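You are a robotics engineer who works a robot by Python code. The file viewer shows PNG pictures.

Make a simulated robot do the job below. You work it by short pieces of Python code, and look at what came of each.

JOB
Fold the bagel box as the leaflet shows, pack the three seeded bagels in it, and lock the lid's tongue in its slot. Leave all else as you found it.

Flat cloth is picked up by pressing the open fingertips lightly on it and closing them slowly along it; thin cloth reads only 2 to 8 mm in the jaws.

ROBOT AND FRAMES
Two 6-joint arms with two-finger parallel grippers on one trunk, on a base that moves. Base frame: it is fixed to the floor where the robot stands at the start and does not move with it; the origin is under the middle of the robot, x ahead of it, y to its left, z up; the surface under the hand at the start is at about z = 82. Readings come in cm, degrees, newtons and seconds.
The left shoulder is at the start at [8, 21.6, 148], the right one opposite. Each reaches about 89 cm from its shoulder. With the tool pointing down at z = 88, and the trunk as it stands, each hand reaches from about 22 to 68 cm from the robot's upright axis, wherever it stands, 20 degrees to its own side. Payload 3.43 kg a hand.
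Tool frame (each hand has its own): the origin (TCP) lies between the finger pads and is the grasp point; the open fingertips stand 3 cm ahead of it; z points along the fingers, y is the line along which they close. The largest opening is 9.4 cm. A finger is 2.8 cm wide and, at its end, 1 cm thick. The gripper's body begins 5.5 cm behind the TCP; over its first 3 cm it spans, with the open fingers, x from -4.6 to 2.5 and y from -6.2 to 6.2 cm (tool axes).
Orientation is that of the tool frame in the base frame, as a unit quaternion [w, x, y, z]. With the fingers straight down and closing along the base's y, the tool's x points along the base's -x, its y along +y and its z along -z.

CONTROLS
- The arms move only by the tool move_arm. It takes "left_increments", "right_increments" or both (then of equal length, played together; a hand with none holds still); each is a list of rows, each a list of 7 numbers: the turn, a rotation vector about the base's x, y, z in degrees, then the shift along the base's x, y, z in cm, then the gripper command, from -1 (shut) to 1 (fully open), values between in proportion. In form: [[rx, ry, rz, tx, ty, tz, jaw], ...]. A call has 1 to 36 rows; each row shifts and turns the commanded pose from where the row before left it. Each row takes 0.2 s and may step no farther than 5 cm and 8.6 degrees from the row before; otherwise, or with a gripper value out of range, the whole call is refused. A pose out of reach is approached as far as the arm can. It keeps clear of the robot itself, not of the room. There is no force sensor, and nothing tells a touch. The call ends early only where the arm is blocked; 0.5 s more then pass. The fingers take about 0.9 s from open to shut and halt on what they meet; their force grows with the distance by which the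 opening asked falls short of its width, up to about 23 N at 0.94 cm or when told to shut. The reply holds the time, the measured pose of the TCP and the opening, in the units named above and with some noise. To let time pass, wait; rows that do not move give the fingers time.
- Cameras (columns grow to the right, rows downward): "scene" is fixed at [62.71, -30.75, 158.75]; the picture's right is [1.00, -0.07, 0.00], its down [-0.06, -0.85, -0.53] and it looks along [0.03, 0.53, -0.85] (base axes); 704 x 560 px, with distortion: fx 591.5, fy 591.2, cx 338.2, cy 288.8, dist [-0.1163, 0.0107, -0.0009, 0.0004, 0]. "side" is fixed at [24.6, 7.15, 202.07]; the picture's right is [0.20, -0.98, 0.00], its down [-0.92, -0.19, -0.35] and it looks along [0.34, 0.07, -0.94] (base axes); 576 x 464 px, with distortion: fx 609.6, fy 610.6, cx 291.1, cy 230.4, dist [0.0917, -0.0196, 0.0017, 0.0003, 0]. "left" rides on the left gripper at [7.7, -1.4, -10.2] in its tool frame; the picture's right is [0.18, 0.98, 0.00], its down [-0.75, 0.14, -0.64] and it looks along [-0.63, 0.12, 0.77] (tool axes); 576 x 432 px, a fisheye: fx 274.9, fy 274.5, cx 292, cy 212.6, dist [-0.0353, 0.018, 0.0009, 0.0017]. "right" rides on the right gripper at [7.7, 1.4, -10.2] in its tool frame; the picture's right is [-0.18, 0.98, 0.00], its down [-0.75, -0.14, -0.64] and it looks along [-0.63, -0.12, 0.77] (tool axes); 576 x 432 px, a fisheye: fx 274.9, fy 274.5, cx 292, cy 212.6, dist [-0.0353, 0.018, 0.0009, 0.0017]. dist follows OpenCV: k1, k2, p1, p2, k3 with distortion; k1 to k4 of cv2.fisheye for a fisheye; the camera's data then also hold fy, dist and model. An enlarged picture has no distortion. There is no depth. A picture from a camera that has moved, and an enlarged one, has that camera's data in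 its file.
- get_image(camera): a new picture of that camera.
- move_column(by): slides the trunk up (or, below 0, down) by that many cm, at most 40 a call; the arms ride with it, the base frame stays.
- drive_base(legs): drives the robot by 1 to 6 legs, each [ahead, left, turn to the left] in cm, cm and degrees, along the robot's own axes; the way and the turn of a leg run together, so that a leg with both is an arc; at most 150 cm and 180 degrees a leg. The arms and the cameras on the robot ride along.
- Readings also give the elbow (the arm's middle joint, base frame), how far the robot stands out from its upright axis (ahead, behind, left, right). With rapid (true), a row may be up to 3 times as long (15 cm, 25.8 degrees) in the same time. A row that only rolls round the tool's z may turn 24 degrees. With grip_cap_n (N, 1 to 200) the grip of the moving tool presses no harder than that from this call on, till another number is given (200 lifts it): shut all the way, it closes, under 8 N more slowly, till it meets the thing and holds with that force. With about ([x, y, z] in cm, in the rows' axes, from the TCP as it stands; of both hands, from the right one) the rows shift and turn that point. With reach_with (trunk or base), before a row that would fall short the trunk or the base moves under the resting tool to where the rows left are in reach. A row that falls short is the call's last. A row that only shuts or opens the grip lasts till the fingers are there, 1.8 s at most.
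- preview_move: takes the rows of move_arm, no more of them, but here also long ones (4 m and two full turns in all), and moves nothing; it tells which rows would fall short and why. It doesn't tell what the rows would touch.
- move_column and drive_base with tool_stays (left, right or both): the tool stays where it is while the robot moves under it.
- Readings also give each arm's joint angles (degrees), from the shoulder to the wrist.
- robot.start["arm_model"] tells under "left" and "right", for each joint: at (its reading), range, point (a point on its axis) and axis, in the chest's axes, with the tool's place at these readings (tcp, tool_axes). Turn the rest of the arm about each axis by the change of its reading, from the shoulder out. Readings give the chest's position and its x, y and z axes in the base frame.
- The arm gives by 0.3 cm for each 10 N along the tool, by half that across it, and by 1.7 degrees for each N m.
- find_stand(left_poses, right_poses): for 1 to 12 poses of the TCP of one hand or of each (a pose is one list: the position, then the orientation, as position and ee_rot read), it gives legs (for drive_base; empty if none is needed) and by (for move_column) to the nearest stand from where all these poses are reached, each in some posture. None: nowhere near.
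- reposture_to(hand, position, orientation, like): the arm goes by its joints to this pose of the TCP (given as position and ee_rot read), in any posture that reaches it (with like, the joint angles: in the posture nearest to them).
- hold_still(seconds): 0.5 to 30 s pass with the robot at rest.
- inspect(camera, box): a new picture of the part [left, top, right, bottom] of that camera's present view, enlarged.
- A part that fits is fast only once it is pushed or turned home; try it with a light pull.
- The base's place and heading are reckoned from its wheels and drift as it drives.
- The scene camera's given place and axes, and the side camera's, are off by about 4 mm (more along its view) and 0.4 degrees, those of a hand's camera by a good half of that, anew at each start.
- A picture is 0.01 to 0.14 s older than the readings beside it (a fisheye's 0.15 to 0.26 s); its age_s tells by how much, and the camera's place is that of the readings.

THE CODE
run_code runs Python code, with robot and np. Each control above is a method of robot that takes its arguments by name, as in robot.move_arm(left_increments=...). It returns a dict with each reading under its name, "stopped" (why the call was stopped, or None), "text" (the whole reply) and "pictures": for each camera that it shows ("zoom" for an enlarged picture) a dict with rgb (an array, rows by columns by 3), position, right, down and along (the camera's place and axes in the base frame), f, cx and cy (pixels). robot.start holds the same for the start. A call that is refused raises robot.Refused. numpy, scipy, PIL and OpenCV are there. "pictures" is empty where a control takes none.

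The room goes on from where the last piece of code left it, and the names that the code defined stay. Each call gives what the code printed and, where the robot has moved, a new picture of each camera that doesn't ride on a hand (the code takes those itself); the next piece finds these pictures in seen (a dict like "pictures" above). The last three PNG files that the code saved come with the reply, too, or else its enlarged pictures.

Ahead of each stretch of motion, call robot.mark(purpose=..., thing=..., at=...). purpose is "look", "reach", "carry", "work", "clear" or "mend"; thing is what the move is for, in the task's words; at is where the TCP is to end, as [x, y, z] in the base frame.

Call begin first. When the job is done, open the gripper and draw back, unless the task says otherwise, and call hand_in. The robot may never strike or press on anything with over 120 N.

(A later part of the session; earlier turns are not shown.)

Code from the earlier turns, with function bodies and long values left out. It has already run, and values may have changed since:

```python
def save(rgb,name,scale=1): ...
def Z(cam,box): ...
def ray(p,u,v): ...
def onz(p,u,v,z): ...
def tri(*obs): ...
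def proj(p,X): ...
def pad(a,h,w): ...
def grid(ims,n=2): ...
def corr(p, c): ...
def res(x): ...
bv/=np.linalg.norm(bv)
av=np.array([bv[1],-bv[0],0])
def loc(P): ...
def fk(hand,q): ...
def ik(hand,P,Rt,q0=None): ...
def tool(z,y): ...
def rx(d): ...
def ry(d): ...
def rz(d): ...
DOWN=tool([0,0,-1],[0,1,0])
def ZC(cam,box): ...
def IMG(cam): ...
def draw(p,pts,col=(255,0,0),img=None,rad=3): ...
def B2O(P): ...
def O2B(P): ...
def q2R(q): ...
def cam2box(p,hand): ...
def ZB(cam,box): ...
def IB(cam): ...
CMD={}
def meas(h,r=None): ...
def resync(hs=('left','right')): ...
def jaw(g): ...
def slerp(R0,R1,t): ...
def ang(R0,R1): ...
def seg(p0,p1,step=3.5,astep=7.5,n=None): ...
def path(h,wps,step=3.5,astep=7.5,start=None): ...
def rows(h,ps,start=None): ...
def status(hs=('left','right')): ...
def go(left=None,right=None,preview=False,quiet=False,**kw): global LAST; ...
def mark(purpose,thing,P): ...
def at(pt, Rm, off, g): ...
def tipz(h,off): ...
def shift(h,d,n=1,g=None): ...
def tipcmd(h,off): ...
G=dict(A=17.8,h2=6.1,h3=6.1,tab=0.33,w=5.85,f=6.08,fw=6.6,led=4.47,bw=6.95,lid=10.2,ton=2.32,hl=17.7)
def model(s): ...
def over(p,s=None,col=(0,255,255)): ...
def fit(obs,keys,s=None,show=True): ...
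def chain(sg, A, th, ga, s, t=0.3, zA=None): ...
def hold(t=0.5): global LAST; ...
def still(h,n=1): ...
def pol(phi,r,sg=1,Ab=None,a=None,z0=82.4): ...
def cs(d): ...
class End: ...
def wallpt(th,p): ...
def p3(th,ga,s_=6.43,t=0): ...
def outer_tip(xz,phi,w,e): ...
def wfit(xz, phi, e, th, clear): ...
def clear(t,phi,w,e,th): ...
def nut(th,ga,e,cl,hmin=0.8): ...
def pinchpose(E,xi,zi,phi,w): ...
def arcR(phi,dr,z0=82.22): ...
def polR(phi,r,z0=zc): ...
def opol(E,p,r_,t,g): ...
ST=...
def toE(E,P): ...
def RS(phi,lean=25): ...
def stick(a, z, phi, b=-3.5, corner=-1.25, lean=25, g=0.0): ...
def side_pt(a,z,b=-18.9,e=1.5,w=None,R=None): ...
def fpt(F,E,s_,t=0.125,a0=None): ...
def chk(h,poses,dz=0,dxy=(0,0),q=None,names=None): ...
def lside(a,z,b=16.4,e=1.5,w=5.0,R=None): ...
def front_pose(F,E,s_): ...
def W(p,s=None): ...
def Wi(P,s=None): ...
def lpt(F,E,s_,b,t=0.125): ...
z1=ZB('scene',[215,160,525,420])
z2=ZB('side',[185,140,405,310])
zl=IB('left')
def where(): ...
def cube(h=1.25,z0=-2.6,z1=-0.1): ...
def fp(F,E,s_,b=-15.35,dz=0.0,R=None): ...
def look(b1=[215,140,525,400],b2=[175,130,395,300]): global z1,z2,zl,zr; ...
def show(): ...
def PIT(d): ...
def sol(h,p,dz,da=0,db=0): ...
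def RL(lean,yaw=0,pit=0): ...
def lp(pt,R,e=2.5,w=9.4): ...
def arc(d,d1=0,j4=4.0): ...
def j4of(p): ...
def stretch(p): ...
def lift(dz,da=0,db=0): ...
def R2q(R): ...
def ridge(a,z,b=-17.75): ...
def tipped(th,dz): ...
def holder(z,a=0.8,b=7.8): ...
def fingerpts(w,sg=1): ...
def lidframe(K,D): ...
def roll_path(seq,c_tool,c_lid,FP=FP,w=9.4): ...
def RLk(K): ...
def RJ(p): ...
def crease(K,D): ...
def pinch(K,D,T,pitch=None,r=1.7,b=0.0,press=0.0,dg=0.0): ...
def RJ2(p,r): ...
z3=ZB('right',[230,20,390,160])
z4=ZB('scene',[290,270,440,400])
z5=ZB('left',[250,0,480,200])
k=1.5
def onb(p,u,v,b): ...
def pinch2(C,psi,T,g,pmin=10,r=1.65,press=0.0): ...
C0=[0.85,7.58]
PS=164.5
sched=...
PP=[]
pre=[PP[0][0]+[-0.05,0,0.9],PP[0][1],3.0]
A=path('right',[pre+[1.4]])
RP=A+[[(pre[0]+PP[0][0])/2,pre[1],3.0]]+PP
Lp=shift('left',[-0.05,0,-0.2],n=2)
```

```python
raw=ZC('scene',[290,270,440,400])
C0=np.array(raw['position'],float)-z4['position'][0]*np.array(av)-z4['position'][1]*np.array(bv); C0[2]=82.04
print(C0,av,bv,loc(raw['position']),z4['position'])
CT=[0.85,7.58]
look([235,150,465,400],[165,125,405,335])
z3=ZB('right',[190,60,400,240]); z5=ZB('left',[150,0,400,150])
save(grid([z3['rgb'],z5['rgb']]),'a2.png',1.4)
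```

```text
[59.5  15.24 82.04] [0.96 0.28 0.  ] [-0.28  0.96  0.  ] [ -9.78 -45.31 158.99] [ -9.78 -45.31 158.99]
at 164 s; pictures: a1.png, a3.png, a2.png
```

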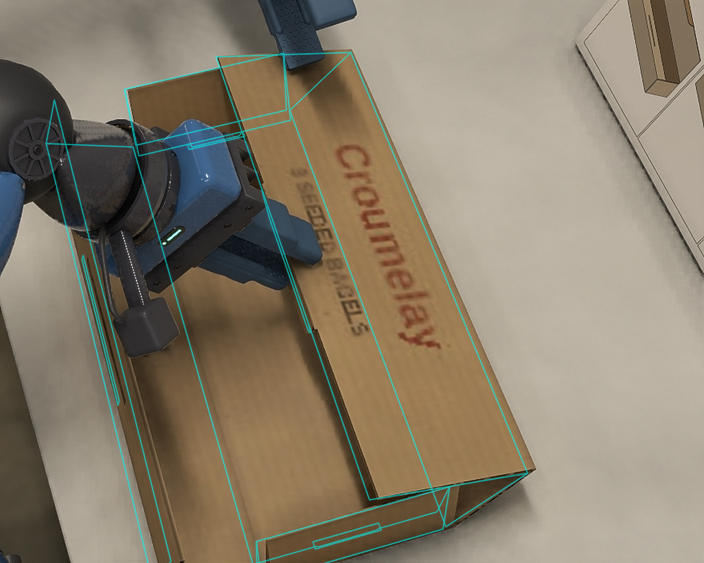

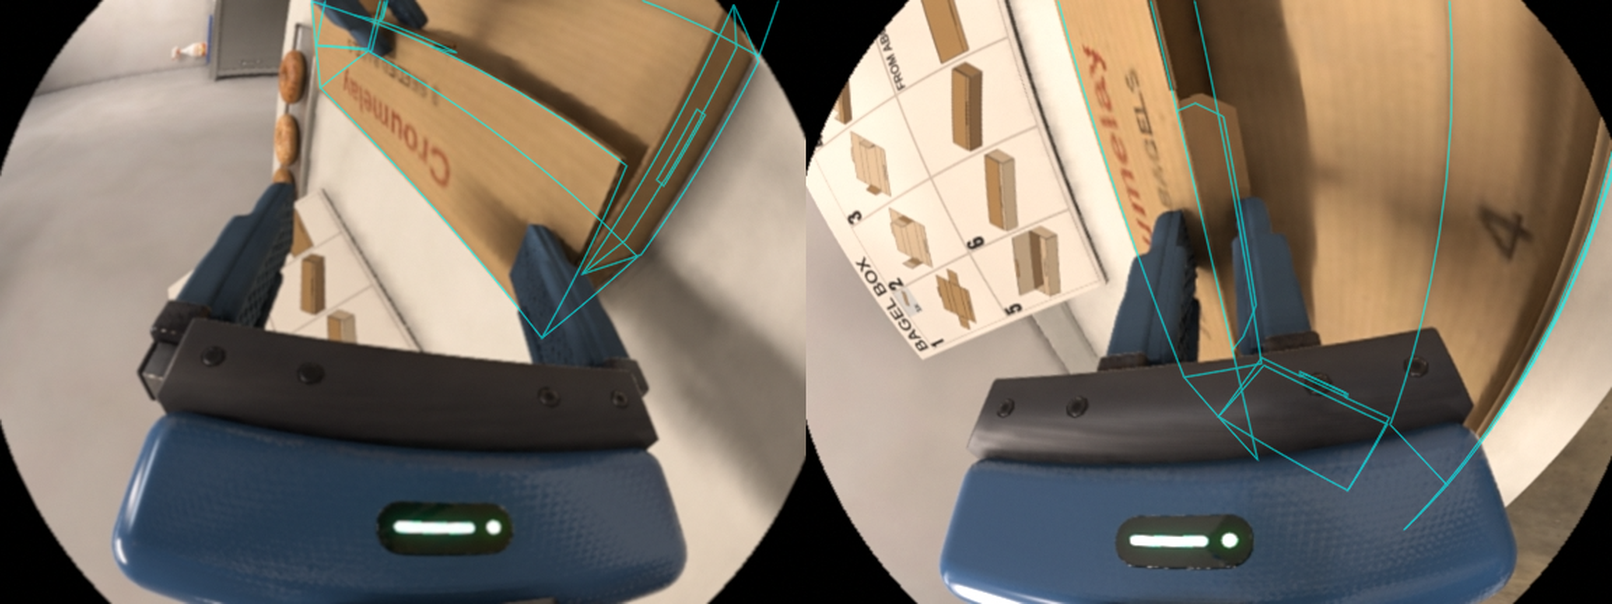

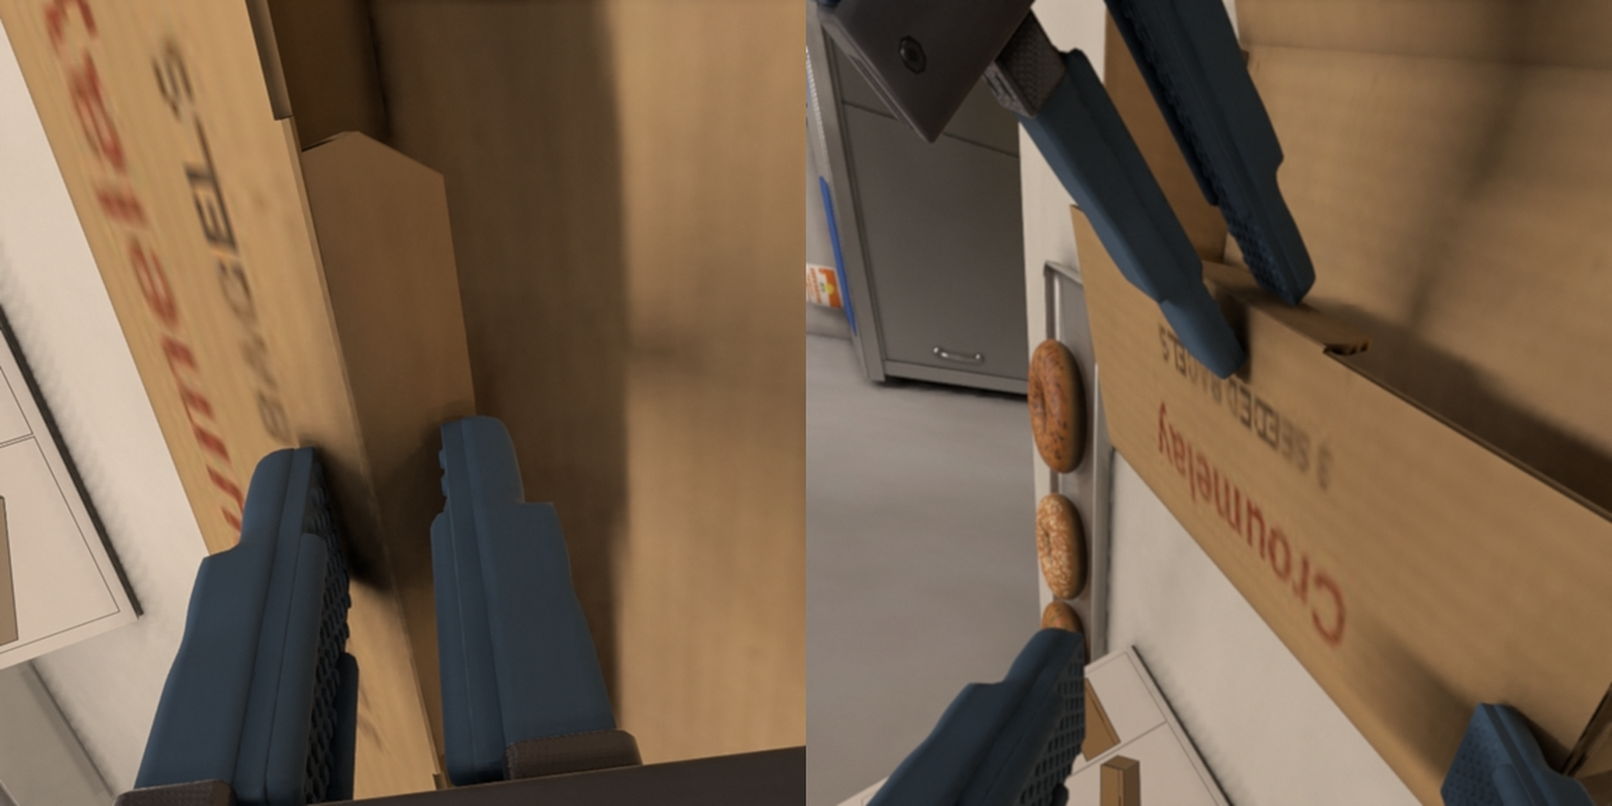

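```python
z4=ZB('scene',[300,240,380,320])
obs=[('RBf',z1,267,540),('RBb',z1,459,487),('LBf',z1,127,90),('K1r',z1,535,469),('K1l',z1,352,50),('K2r',z1,378,499),('K2l',z1,218,57),('K2l',zl,622/1.4,160/1.4),('F2r',z2,489,378)]
s=fit(obs[:-1],['a','b','yaw','K','D']); ST.update(s)
save(over(z4),'a1.png',1.4); save(over(z3),'a2.png',1.4)
Pr,Rr=meas('right')
for y in(0.97,-0.97): print('pad edge',Wi(Pr+Rr@[0,y,3]))
print(crease(ST['K'],ST['D']))
```

```text
{'a': 3.17, 'b': 0.38, 'yaw': -2.49, 'K': 46.48, 'D': 118.94} res [0.08 0.14 0.04 0.07 0.07 0.04 0.08 0.13]
pad edge [ 0.37 -0.08  6.  ]
pad edge [ 1.84 -0.1   7.27]
[0.99 7.61]
at 164 s; pictures: a1.png, a2.png
```

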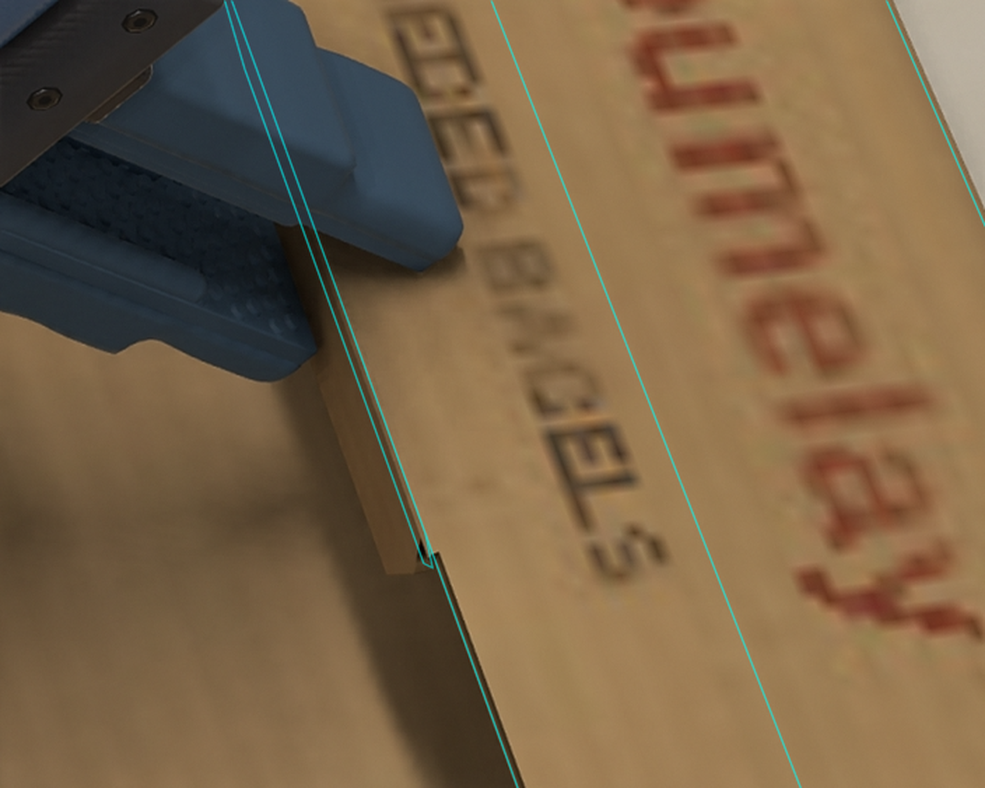

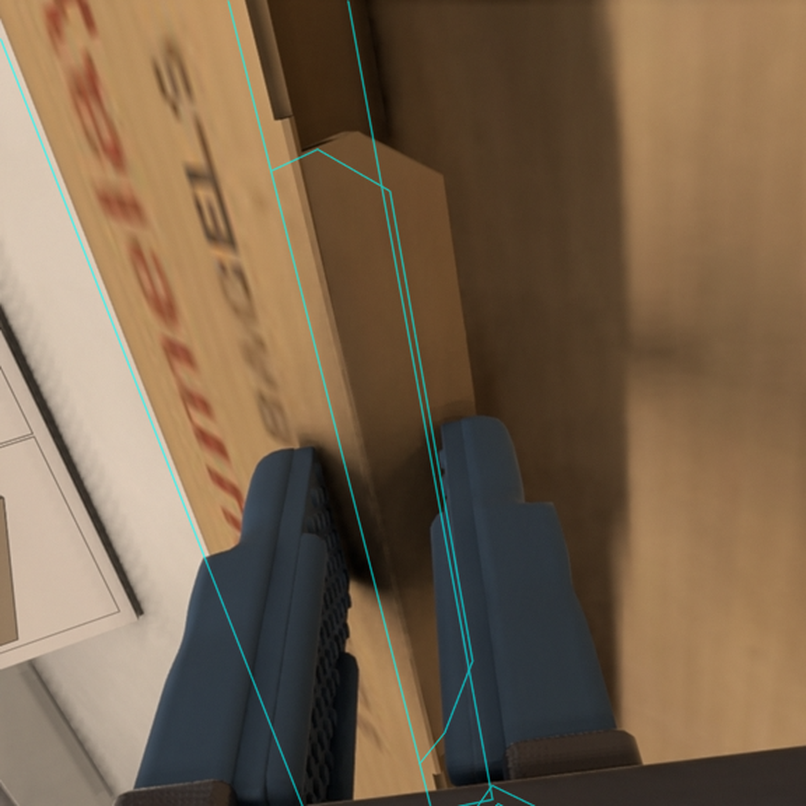

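```python
k=1.4
for nm,ob in (('T0r',[(z3,302/k,153/k),(z4,428/k,562/k)]),('T2r',[(z3,443/k,175/k),(z4,388/k,573/k)]),('notch',[(z3,275/k,119/k),(z4,437/k,554/k)])):
    X,r=tri(*ob); print(nm,Wi(X).round(2),r)
print(onb(z3,302/k,153/k,-5.7),onb(z4,428/k,562/k,-5.5),onb(z4,388/k,573/k,-4.6), onb(z5,(1330-806.4)/k,350/k,5.5))
# crease line against the fingertips, seen by the right camera, in the plane of the near side of the fingers
print(onb(z3,355/k,440/k,-1.3),onb(z3,313/k,449/k,-1.3),onb(z3,443/k,422/k,-1.3))
```

```text
T0r [ 0.76 -5.56  6.91] [0.03, 0.03]
T2r [ 0.43 -4.52  4.77] [0.16, 0.16]
notch [ 0.78 -5.9   7.34] [0.13, 0.13]
[ 0.   -5.7   7.63] [ 0.77 -5.5   6.75] [ 0.43 -4.6   5.2 ] [0.56 5.5  7.01]
[ 1.24 -1.3   6.77] [ 1.74 -1.3   7.27] [ 0.19 -1.3   5.76]
at 164 s; pictures: none, as the robot has not moved
```

```python
CT=[0.9,7.2]; PS=167.5
c=CMD['right']
p1=pinch2(CT,PS,97,2.85,r=2.0,press=0.1); p2=pinch2(CT,PS,103,2.4,r=2.0,press=0.15); p3=pinch2(CT,PS,110,2.4,r=2.0,press=0.15)
RP=[[c[0],c[1],2.85]]+[[x[0],x[1],2.85] for x in seg(c,p1,n=3)]+[[p1[0],p1[1],2.25],[p2[0],p2[1],2.25],[p3[0],p3[1],2.25]]
for p in RP: print(p[0].round(2),p[2])
mark('work','bagel box: tongue',RP[-1][0])
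go(left=still('left'),right=RP)
hold(0.5); status()
look([235,150,465,400],[165,125,405,335])
z3=ZB('right',[190,60,400,240]); z5=ZB('left',[150,0,400,150]); z4=ZB('scene',[300,240,380,320])
save(grid([z3['rgb'],z5['rgb']]),'a2.png',1.4); save(z4['rgb'],'a3.png',1.4)
```

```text
[ 2.65  0.56 90.97] 2.85
[ 2.84  0.5  90.85] 2.85
[ 3.03  0.44 90.73] 2.85
[ 3.22  0.38 90.61] 2.85
[ 3.22  0.38 90.61] 2.25
[ 3.24  0.38 90.47] 2.25
[ 3.23  0.38 90.36] 2.25
left at [10.43 15.73 94.99] err [-0.11 -0.04  0.42] rot err [-0.06 -0.08  0.02] gap 9.21 q [13.6, 25.4, 0.0, 74.6, 61.4, -103.4, 3.8]
right at [ 2.97  0.47 90.82] err [-0.26  0.1   0.46] rot err [-0.   -0.65  0.47] gap 2.42 q [-37.9, 3.0, 0.0, 106.8, -27.1, -75.8, -51.0]
left at [10.43 15.73 94.99] err [-0.11 -0.04  0.42] rot err [-0.06 -0.08  0.02] gap 9.21 q [13.6, 25.4, 0.0, 74.5, 61.4, -103.4, 3.8]
right at [ 2.97  0.47 90.82] err [-0.26  0.1   0.46] rot err [-0.   -0.65  0.47] gap 2.42 q [-37.9, 3.0, 0.0, 106.8, -27.1, -75.8, -51.0]
at 167 s; pictures: scene, side, a1.png, a2.png, a3.png
```

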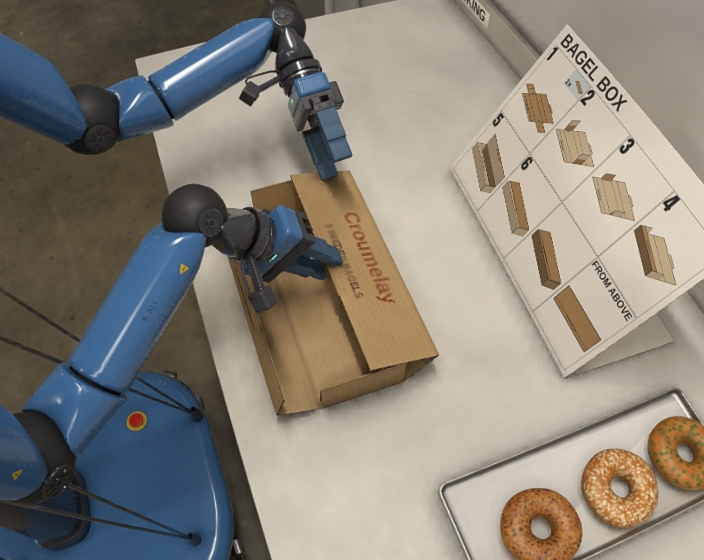

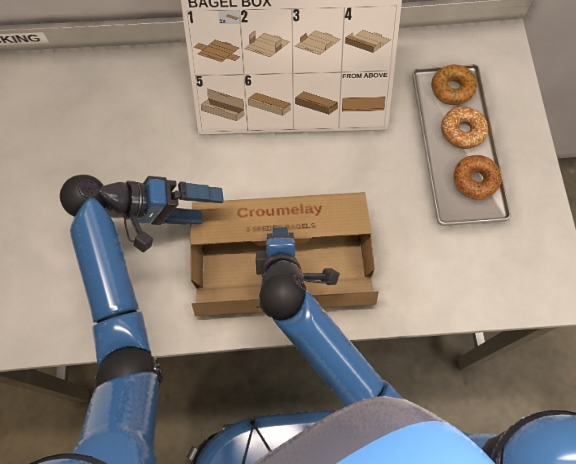

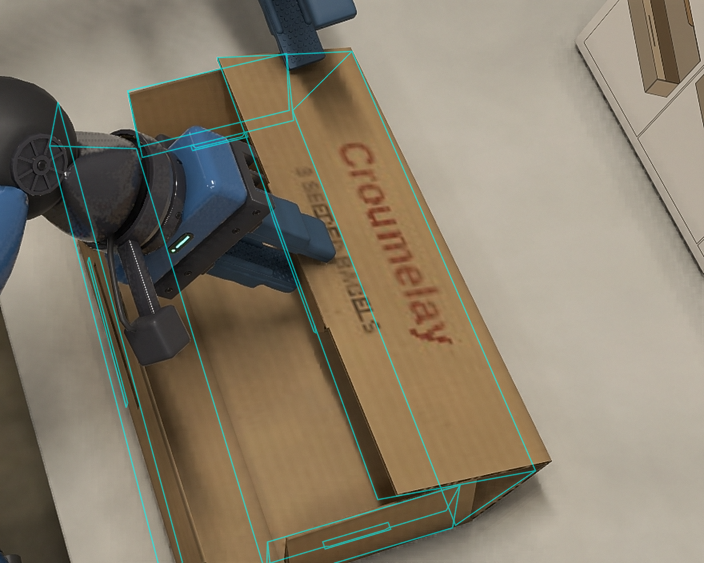

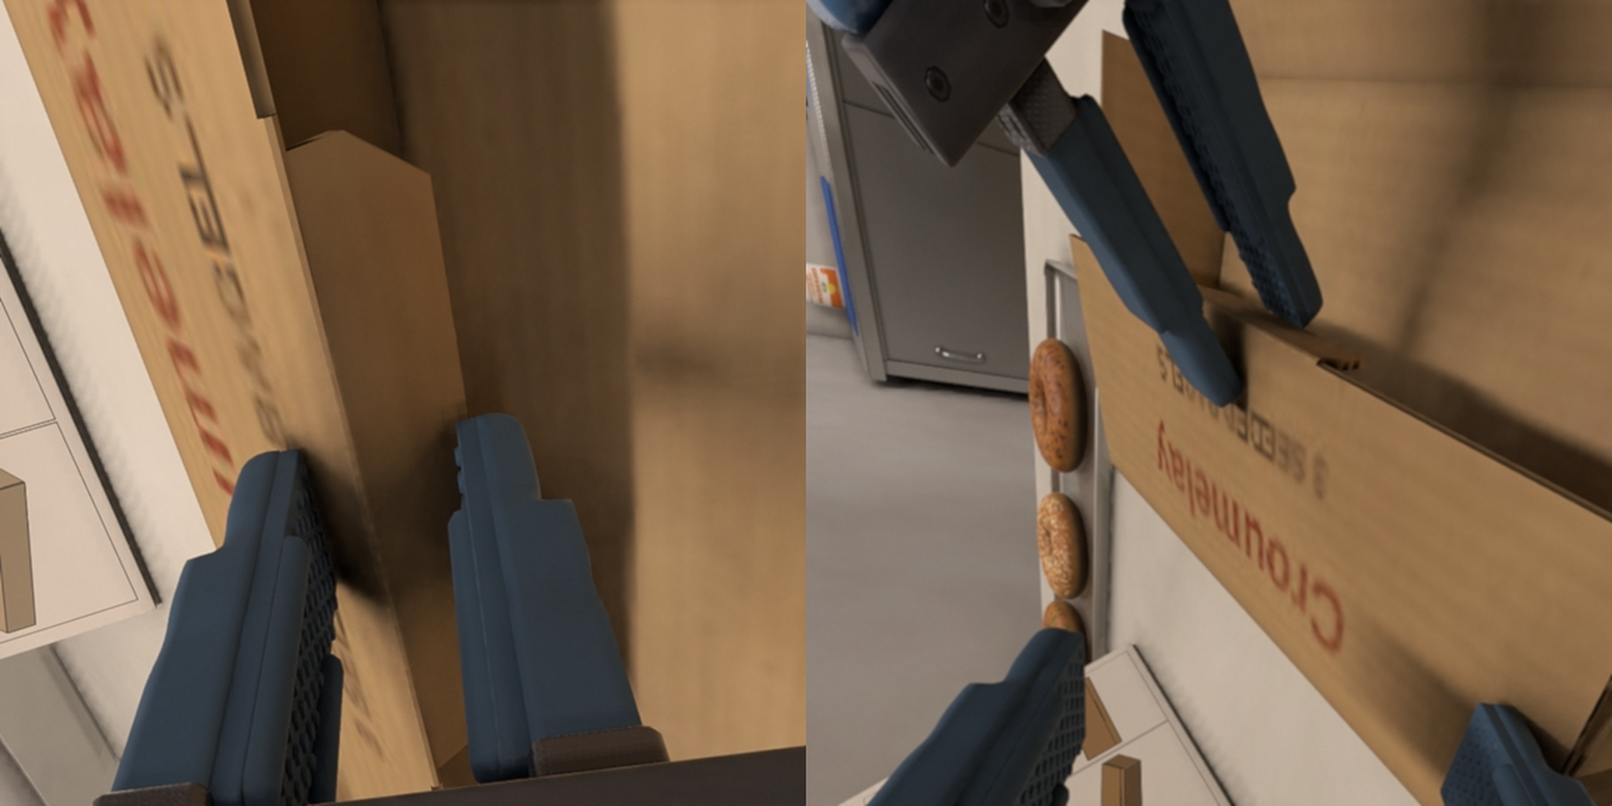

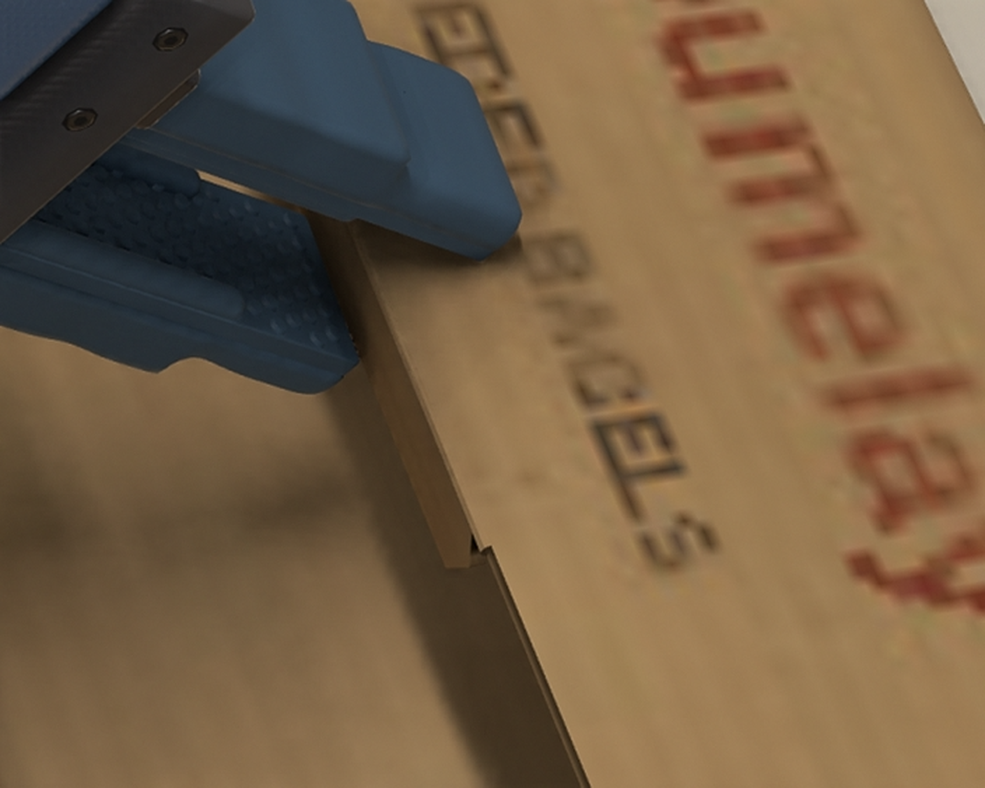

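```python
obs=[('RBf',z1,285,539),('RBb',z1,474,481),('LBf',z1,129,93),('K1r',z1,551,461),('K1l',z1,350,48),('K2r',z1,395,495),('K2l',z1,218,58)]
s=fit(obs,['a','b','yaw','K','D']); ST.update(s)
Pr,Rr=meas('right'); Uw=Pr+Rr@[0,-1.21,2.95]; print('U',Wi(Uw),'L',Wi(Pr+Rr@[0,1.21,2.95]),'crease',crease(ST['K'],ST['D']))
K_,D_=ST['K'],ST['D']; u0=Wi(Uw); K1=np.array([6.08,0])+G['bw']*cs(K_); v=np.array([u0[0],u0[2]])-K1; sU=v@cs(K_+D_); tU=v@cs(K_+D_-90); print(sU,tU)
def upose(K,D,pitch,g,gc,t=0.1):
    p=np.array([6.08,0])+G['bw']*cs(K)+sU*cs(K+D)+t*cs(K+D-90)
    o=at(W([p[0],u0[1],p[1]]),RJ(pitch),[0,-g/2,2.95],gc); o[0]+=[0.12,0,0]; return o
sc=[(0,2.4,2.15),(4,2.25,2.15),(8,2.1,1.75),(13,1.95,1.75),(18,1.8,1.35),(23,1.65,1.35),(28,1.5,1.0),(33,1.35,1.0)]
RP=[upose(K_+1,D_-1-d,42.5,g,gc) for d,g,gc in sc]
print(CMD['right'][0]); 
for p in RP: print(p[0].round(2),p[2])
chk('right',[RP[0],RP[-1]])
```

```text
{'a': 3.68, 'b': 0.28, 'yaw': -0.87, 'K': 46.19, 'D': 119.28} res [0.06 0.17 0.04 0.11 0.09 0.01 0.03]
U [2.18 0.12 7.25] L [0.42 0.16 5.59] crease [1.02 7.57]
8.915470150388556 0.10474524695157328
[ 3.23  0.38 90.36]
[ 3.02  0.42 90.94] 2.15
[ 3.26  0.41 91.58] 2.15
[ 3.54  0.41 92.21] 1.75
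[ 3.93  0.4  92.96] 1.75
[ 4.38  0.4  93.68] 1.35
[ 4.89  0.39 94.37] 1.35
[ 5.45  0.38 95.01] 1.0
[ 6.07  0.37 95.6 ] 1.0
   right  [ 3.   0.4 90.9] [-38.   3.   0. 107. -26. -76. -53.] 0.0
   right  [ 6.1  0.4 95.6] [-35.   9.   0. 108. -23. -82. -59.] 0.0
at 167 s; pictures: none, as the robot has not moved
```

```python
sc=[(0,2.35,1.9),(4,2.2,1.9),(8,2.05,1.55),(13,1.9,1.55),(18,1.7,1.2),(23,1.55,1.2),(28,1.4,0.85),(33,1.2,0.85)]
RP=still('right',2)+[upose(K_+1,D_-1-d,42.5,g,gc) for d,g,gc in sc]
RP[1][2]=1.9
c=CMD['left']; axl=-c[1][:,2]
Lp=path('left',[[c[0]+[0.1,0,0.7],c[1],9.4],[c[0]+[0.1,0,0.9]+axl*2.5,c[1],9.4],[c[0]+[0.1,0,0.9]+axl*8,c[1],9.4,2.8]])
chk('left',[Lp[-1]])
mark('work','bagel box: tongue',RP[-1][0])
go(left=Lp,right=RP)
hold(0.5); status()
ST.update(K=K_+1,D=D_-34,T=150)
look([235,130,465,400],[165,125,405,335])
z3=ZB('right',[190,60,400,240]); z5=IB('left')
save(grid([z3['rgb'],over(z5)]),'a2.png',1.4)
```

```text
left  [10.2 22.7 99.5] [  21.   29.    0.   76.   63. -112.    6.] 0.0
left at [10.11 22.5  99.45] err [-0.05 -0.19 -0.02] rot err [0.07 0.17 0.02] gap 9.34 q [20.9, 29.2, 0.0, 76.6, 63.5, -112.5, 6.0]
right at [ 5.94  0.32 95.75] err [-0.18 -0.05  0.1 ] rot err [ 0.15 -0.18  0.02] gap 0.83 q [-34.8, 8.8, 0.0, 109.1, -23.6, -81.9, -58.3]
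left at [10.11 22.5  99.45] err [-0.05 -0.19 -0.02] rot err [0.07 0.17 0.02] gap 9.34 q [20.9, 29.2, 0.0, 76.6, 63.5, -112.5, 6.0]
right at [ 5.94  0.32 95.75] err [-0.18 -0.05  0.1 ] rot err [ 0.15 -0.18  0.02] gap 0.83 q [-34.8, 8.8, 0.0, 109.1, -23.6, -81.9, -58.3]
at 171 s; pictures: scene, side, a1.png, a3.png, a2.png
```

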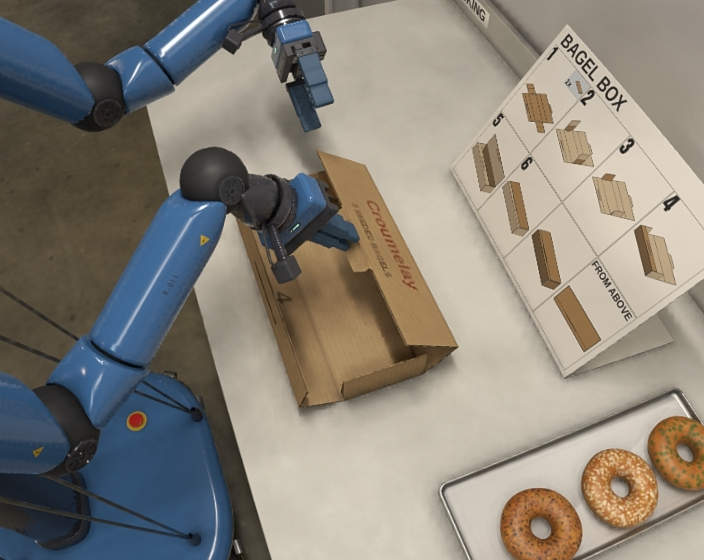

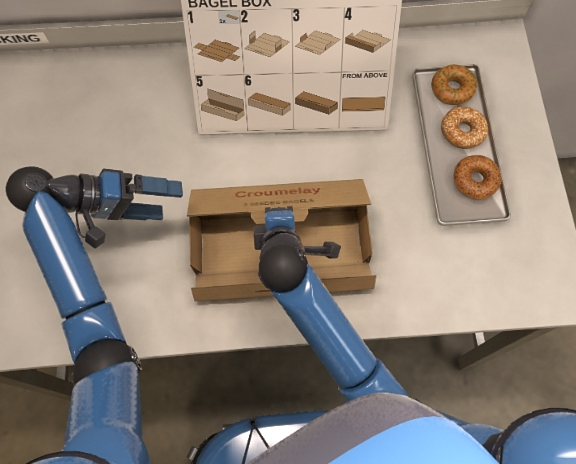

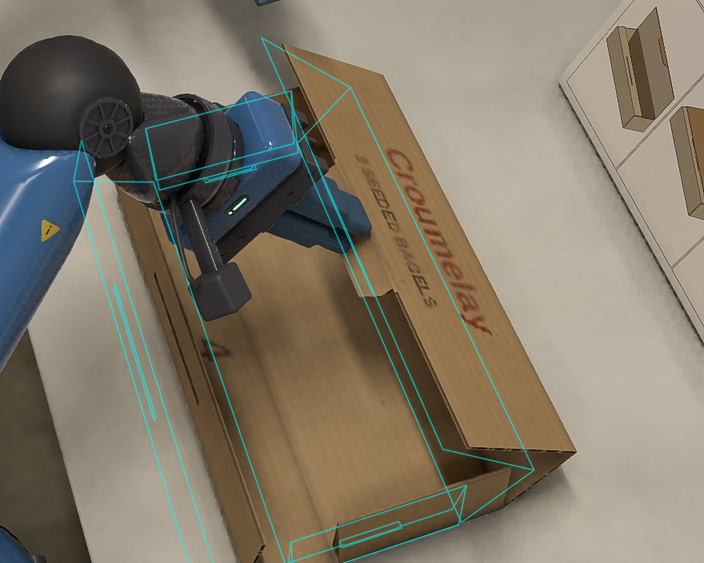

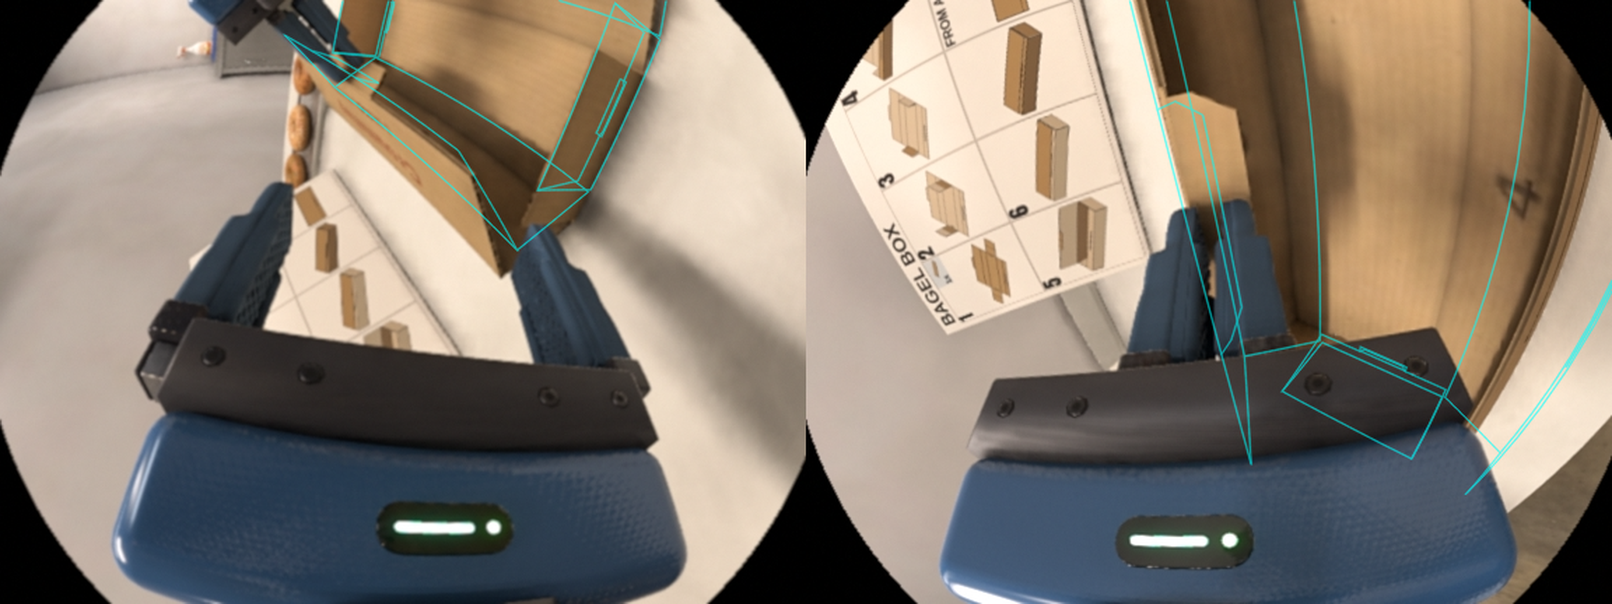

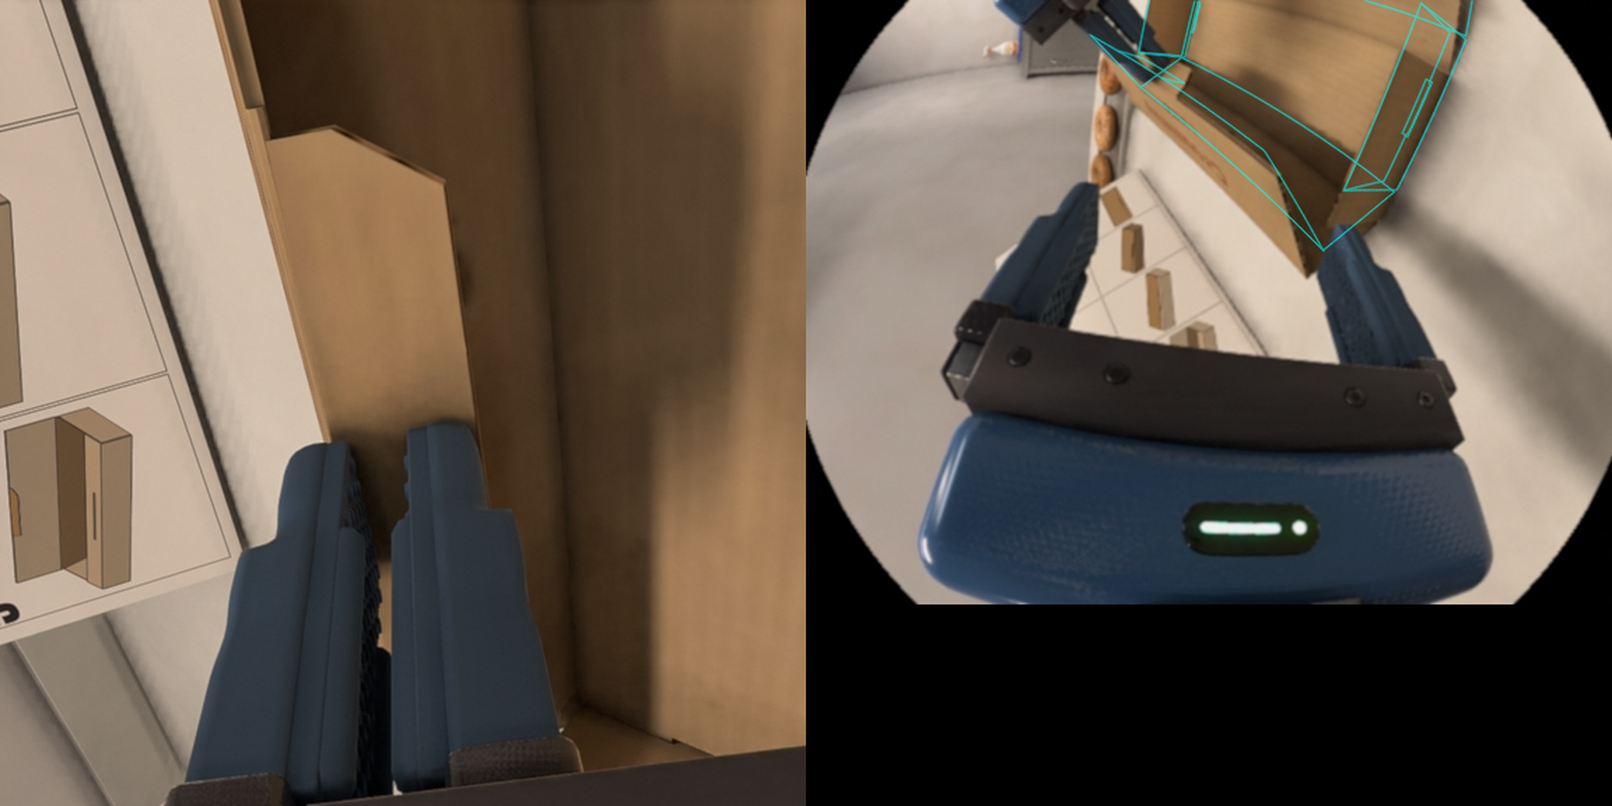

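```python
obs=[('RBf',z1,338,523),('RBb',z1,508,467),('K1r',z1,577,451),('K1l',z1,383,75),('K2r',z1,467,446),('K2l',z1,285,44),('K0r',z1,503,508),('K1l',zl,502/1.4,277/1.4),('K2l',zl,464/1.4,171/1.4),('F2r',z1,265,545)]
s=fit(obs,['a','b','yaw','K','D'],dict(ST,a=6,K=60,D=85)); ST.update(s); ST['T']=60
z4=ZB('scene',[310,220,400,300])
save(over(z1),'a1.png'); save(over(z2),'a2.png'); save(grid([over(z3),over(z4)]),'a3.png',1.2)
Pr,Rr=meas('right'); print('U',Wi(Pr+Rr@[0,-0.42,2.95]),'L',Wi(Pr+Rr@[0,0.42,2.95]),'crease',crease(ST['K'],ST['D']))
```

```text
{'a': 6.71, 'b': 0.26, 'yaw': -0.42, 'K': 49.92, 'D': 92.1} res [0.21 0.25 0.21 0.17 0.1  0.33 0.09 0.27 0.39 0.18]
U [ 1.53  0.04 11.62] L [ 0.92  0.05 11.05] crease [ 2.51 11.59]
at 171 s; pictures: a1.png, a2.png, a3.png
```

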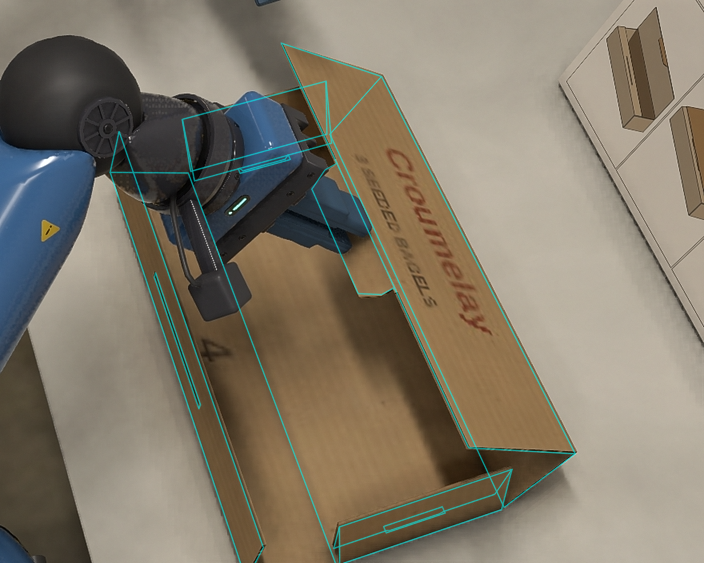

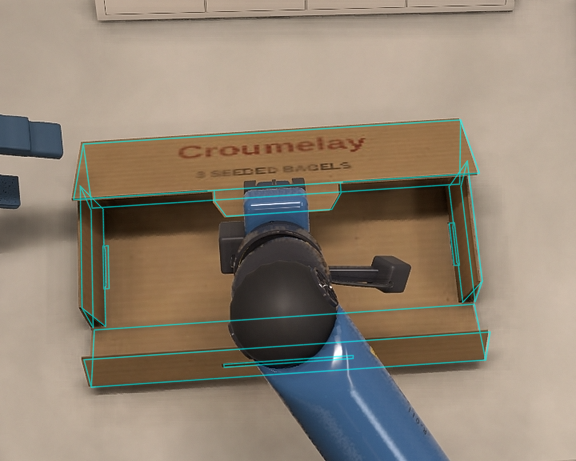

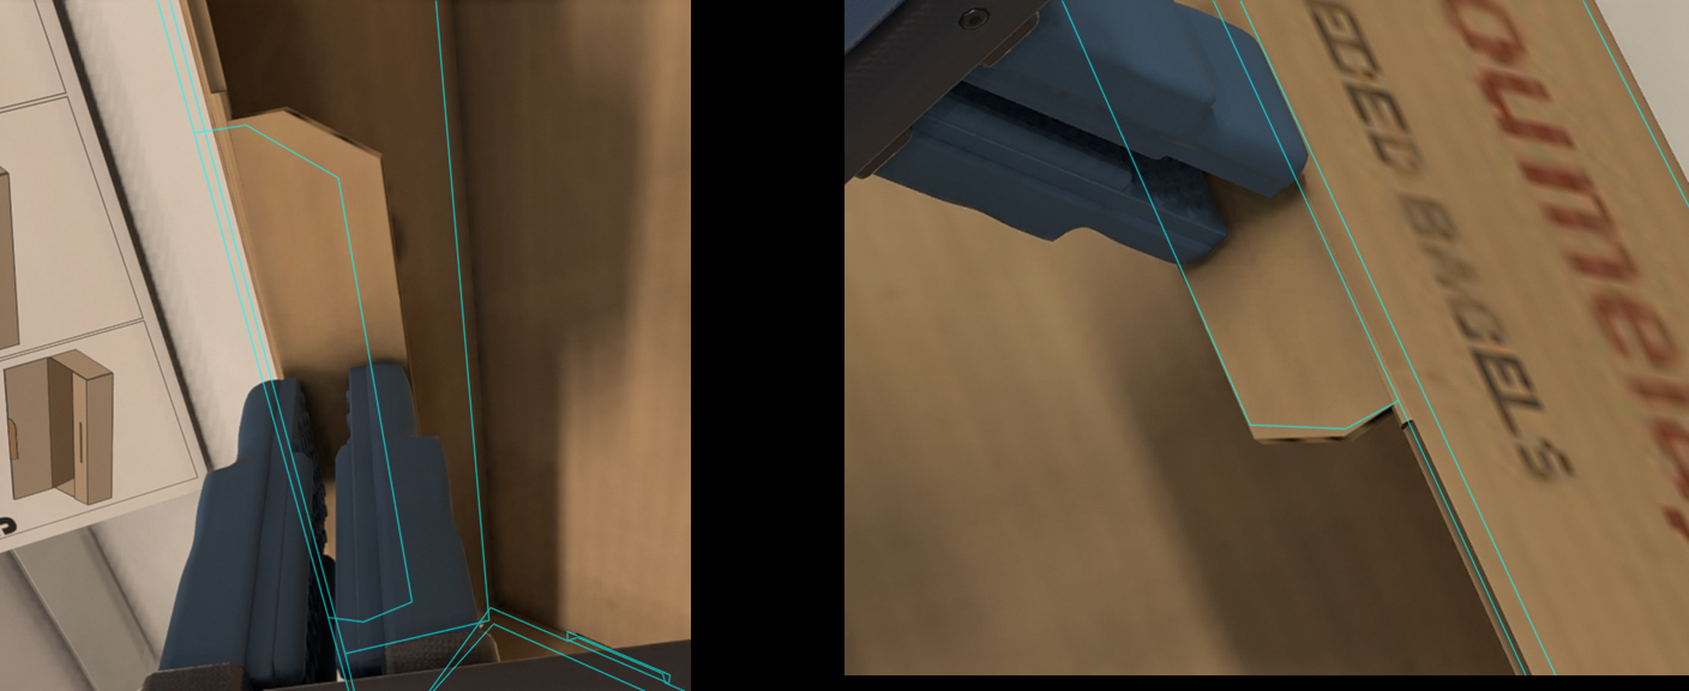

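```python
RL5=rz(ST['yaw']+3)@rx(-55)@DOWN; OL=np.array([1.15,2.5+0.8,2.95])
def lidpt(K,D,s_,t=0.125): return np.array([6.08,0])+G['bw']*cs(K)+s_*cs(K+D)+t*cs(K+D-90)
def lpress(K,D,s_=5.4,b=6.5,t=0.125,dz=0.0,R=None,w=5.0):
    p=lidpt(K,D,s_,t); return at(W([p[0],b,p[1]+dz]),RL5 if R is None else R,[1.15,w/2+0.8,2.95],w)
wp=[lpress(50,92,b=17,t=2.2),lpress(50,92,b=9,t=1.8),lpress(50,92,t=0.7)+[2.0],lpress(50,93)+[0.7],lpress(48,103)+[0.8],lpress(45,113)+[0.8],lpress(42,122)+[0.8],lpress(41,122.5,dz=-0.65)+[0.4]]
Lp=path('left',wp); print(len(Lp)); chk('left',wp)
for p in Lp[:8]:
    X=np.array([Wi(p[0]+p[1]@v) for v in ([1.3,p[2]/2+0.9,3],[1.3,-p[2]/2-0.9,3],[2.5,6.2,-5.5],[8.3,-1.4,-9.4])]); print(X.round(1).tolist())
```

```text
16
   left  [15.5 17.8 96.9] [  14.   36.    0.   63.   56. -104.    1.] 0.0
   left  [15.2  9.8 96.6] [  5.  33.   0.  68.  56. -99.   7.] 0.0
   left  [14.5  7.3 95.7] [  3.  31.   0.  70.  55. -96.   9.] 0.0
   left  [14.1  7.3 95.2] [  3.  30.   0.  70.  55. -96.   8.] 0.0
   left  [13.9  7.3 94.4] [  3.  29.   0.  70.  55. -95.   7.] 0.0
   left  [13.8  7.3 93.6] [  3.  29.   0.  68.  55. -95.   6.] 0.0
   left  [13.9  7.3 92.8] [  3.  29.   0.  67.  55. -94.   5.] 0.0
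   left  [14.   7.3 92.1] [  3.  30.   0.  65.  55. -93.   4.] 0.0
[[3.8, 20.7, 10.6], [4.1, 15.6, 18.9], [2.0, 28.6, 14.0], [-3.7, 27.5, 22.5]]
[[5.6, 18.9, 10.4], [5.9, 14.4, 17.3], [3.9, 27.0, 13.4], [-1.8, 25.8, 21.8]]
[[7.4, 17.0, 10.2], [7.6, 13.1, 15.7], [5.8, 25.5, 12.7], [0.0, 24.0, 21.2]]
[[7.3, 14.3, 10.1], [7.5, 10.4, 15.6], [5.7, 22.8, 12.6], [-0.1, 21.4, 21.1]]
[[7.2, 11.7, 9.9], [7.4, 7.8, 15.5], [5.6, 20.2, 12.5], [-0.1, 18.7, 21.0]]
[[7.2, 9.0, 9.8], [7.4, 5.1, 15.4], [5.5, 17.5, 12.4], [-0.2, 16.0, 20.9]]
[[6.8, 7.8, 9.4], [7.0, 3.9, 15.0], [5.2, 16.3, 12.0], [-0.6, 14.8, 20.5]]
[[6.5, 6.5, 9.0], [6.7, 2.6, 14.5], [4.8, 15.0, 11.6], [-0.9, 13.5, 20.0]]
at 171 s; pictures: none, as the robot has not moved
```

```python
mark('mend','bagel box: lid',Lp[-1][0])
go(left=Lp,right=still('right'))
hold(0.5); status()
ST.update(K=41,D=122.5,T=47)
look([235,130,485,400],[165,125,405,335])
z3=ZB('right',[200,60,420,260])
save(grid([over(z3),over(zl)]),'a3.png',1.4)
```

```text
left at [13.85  7.29 92.74] err [-0.1   0.    0.63] rot err [-0.56  0.06  0.02] gap 4.67 q [2.8, 30.1, 0.0, 65.4, 55.8, -93.7, 4.4]
right at [ 6.03  0.53 95.64] err [-0.09  0.16 -0.01] rot err [ 0.15 -0.18  0.02] gap 0.84 q [-34.7, 9.0, 0.0, 108.6, -23.5, -81.7, -58.3]
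left at [13.84  7.3  92.74] err [-0.11  0.    0.63] rot err [-0.56  0.06  0.02] gap 4.67 q [2.8, 30.1, 0.0, 65.4, 55.8, -93.7, 4.4]
right at [ 5.99  0.53 95.66] err [-0.13  0.16  0.01] rot err [ 0.15 -0.18  0.02] gap 0.84 q [-34.7, 9.0, 0.0, 108.7, -23.5, -81.7, -58.3]
at 176 s; pictures: scene, side, a1.png, a2.png, a3.png
```

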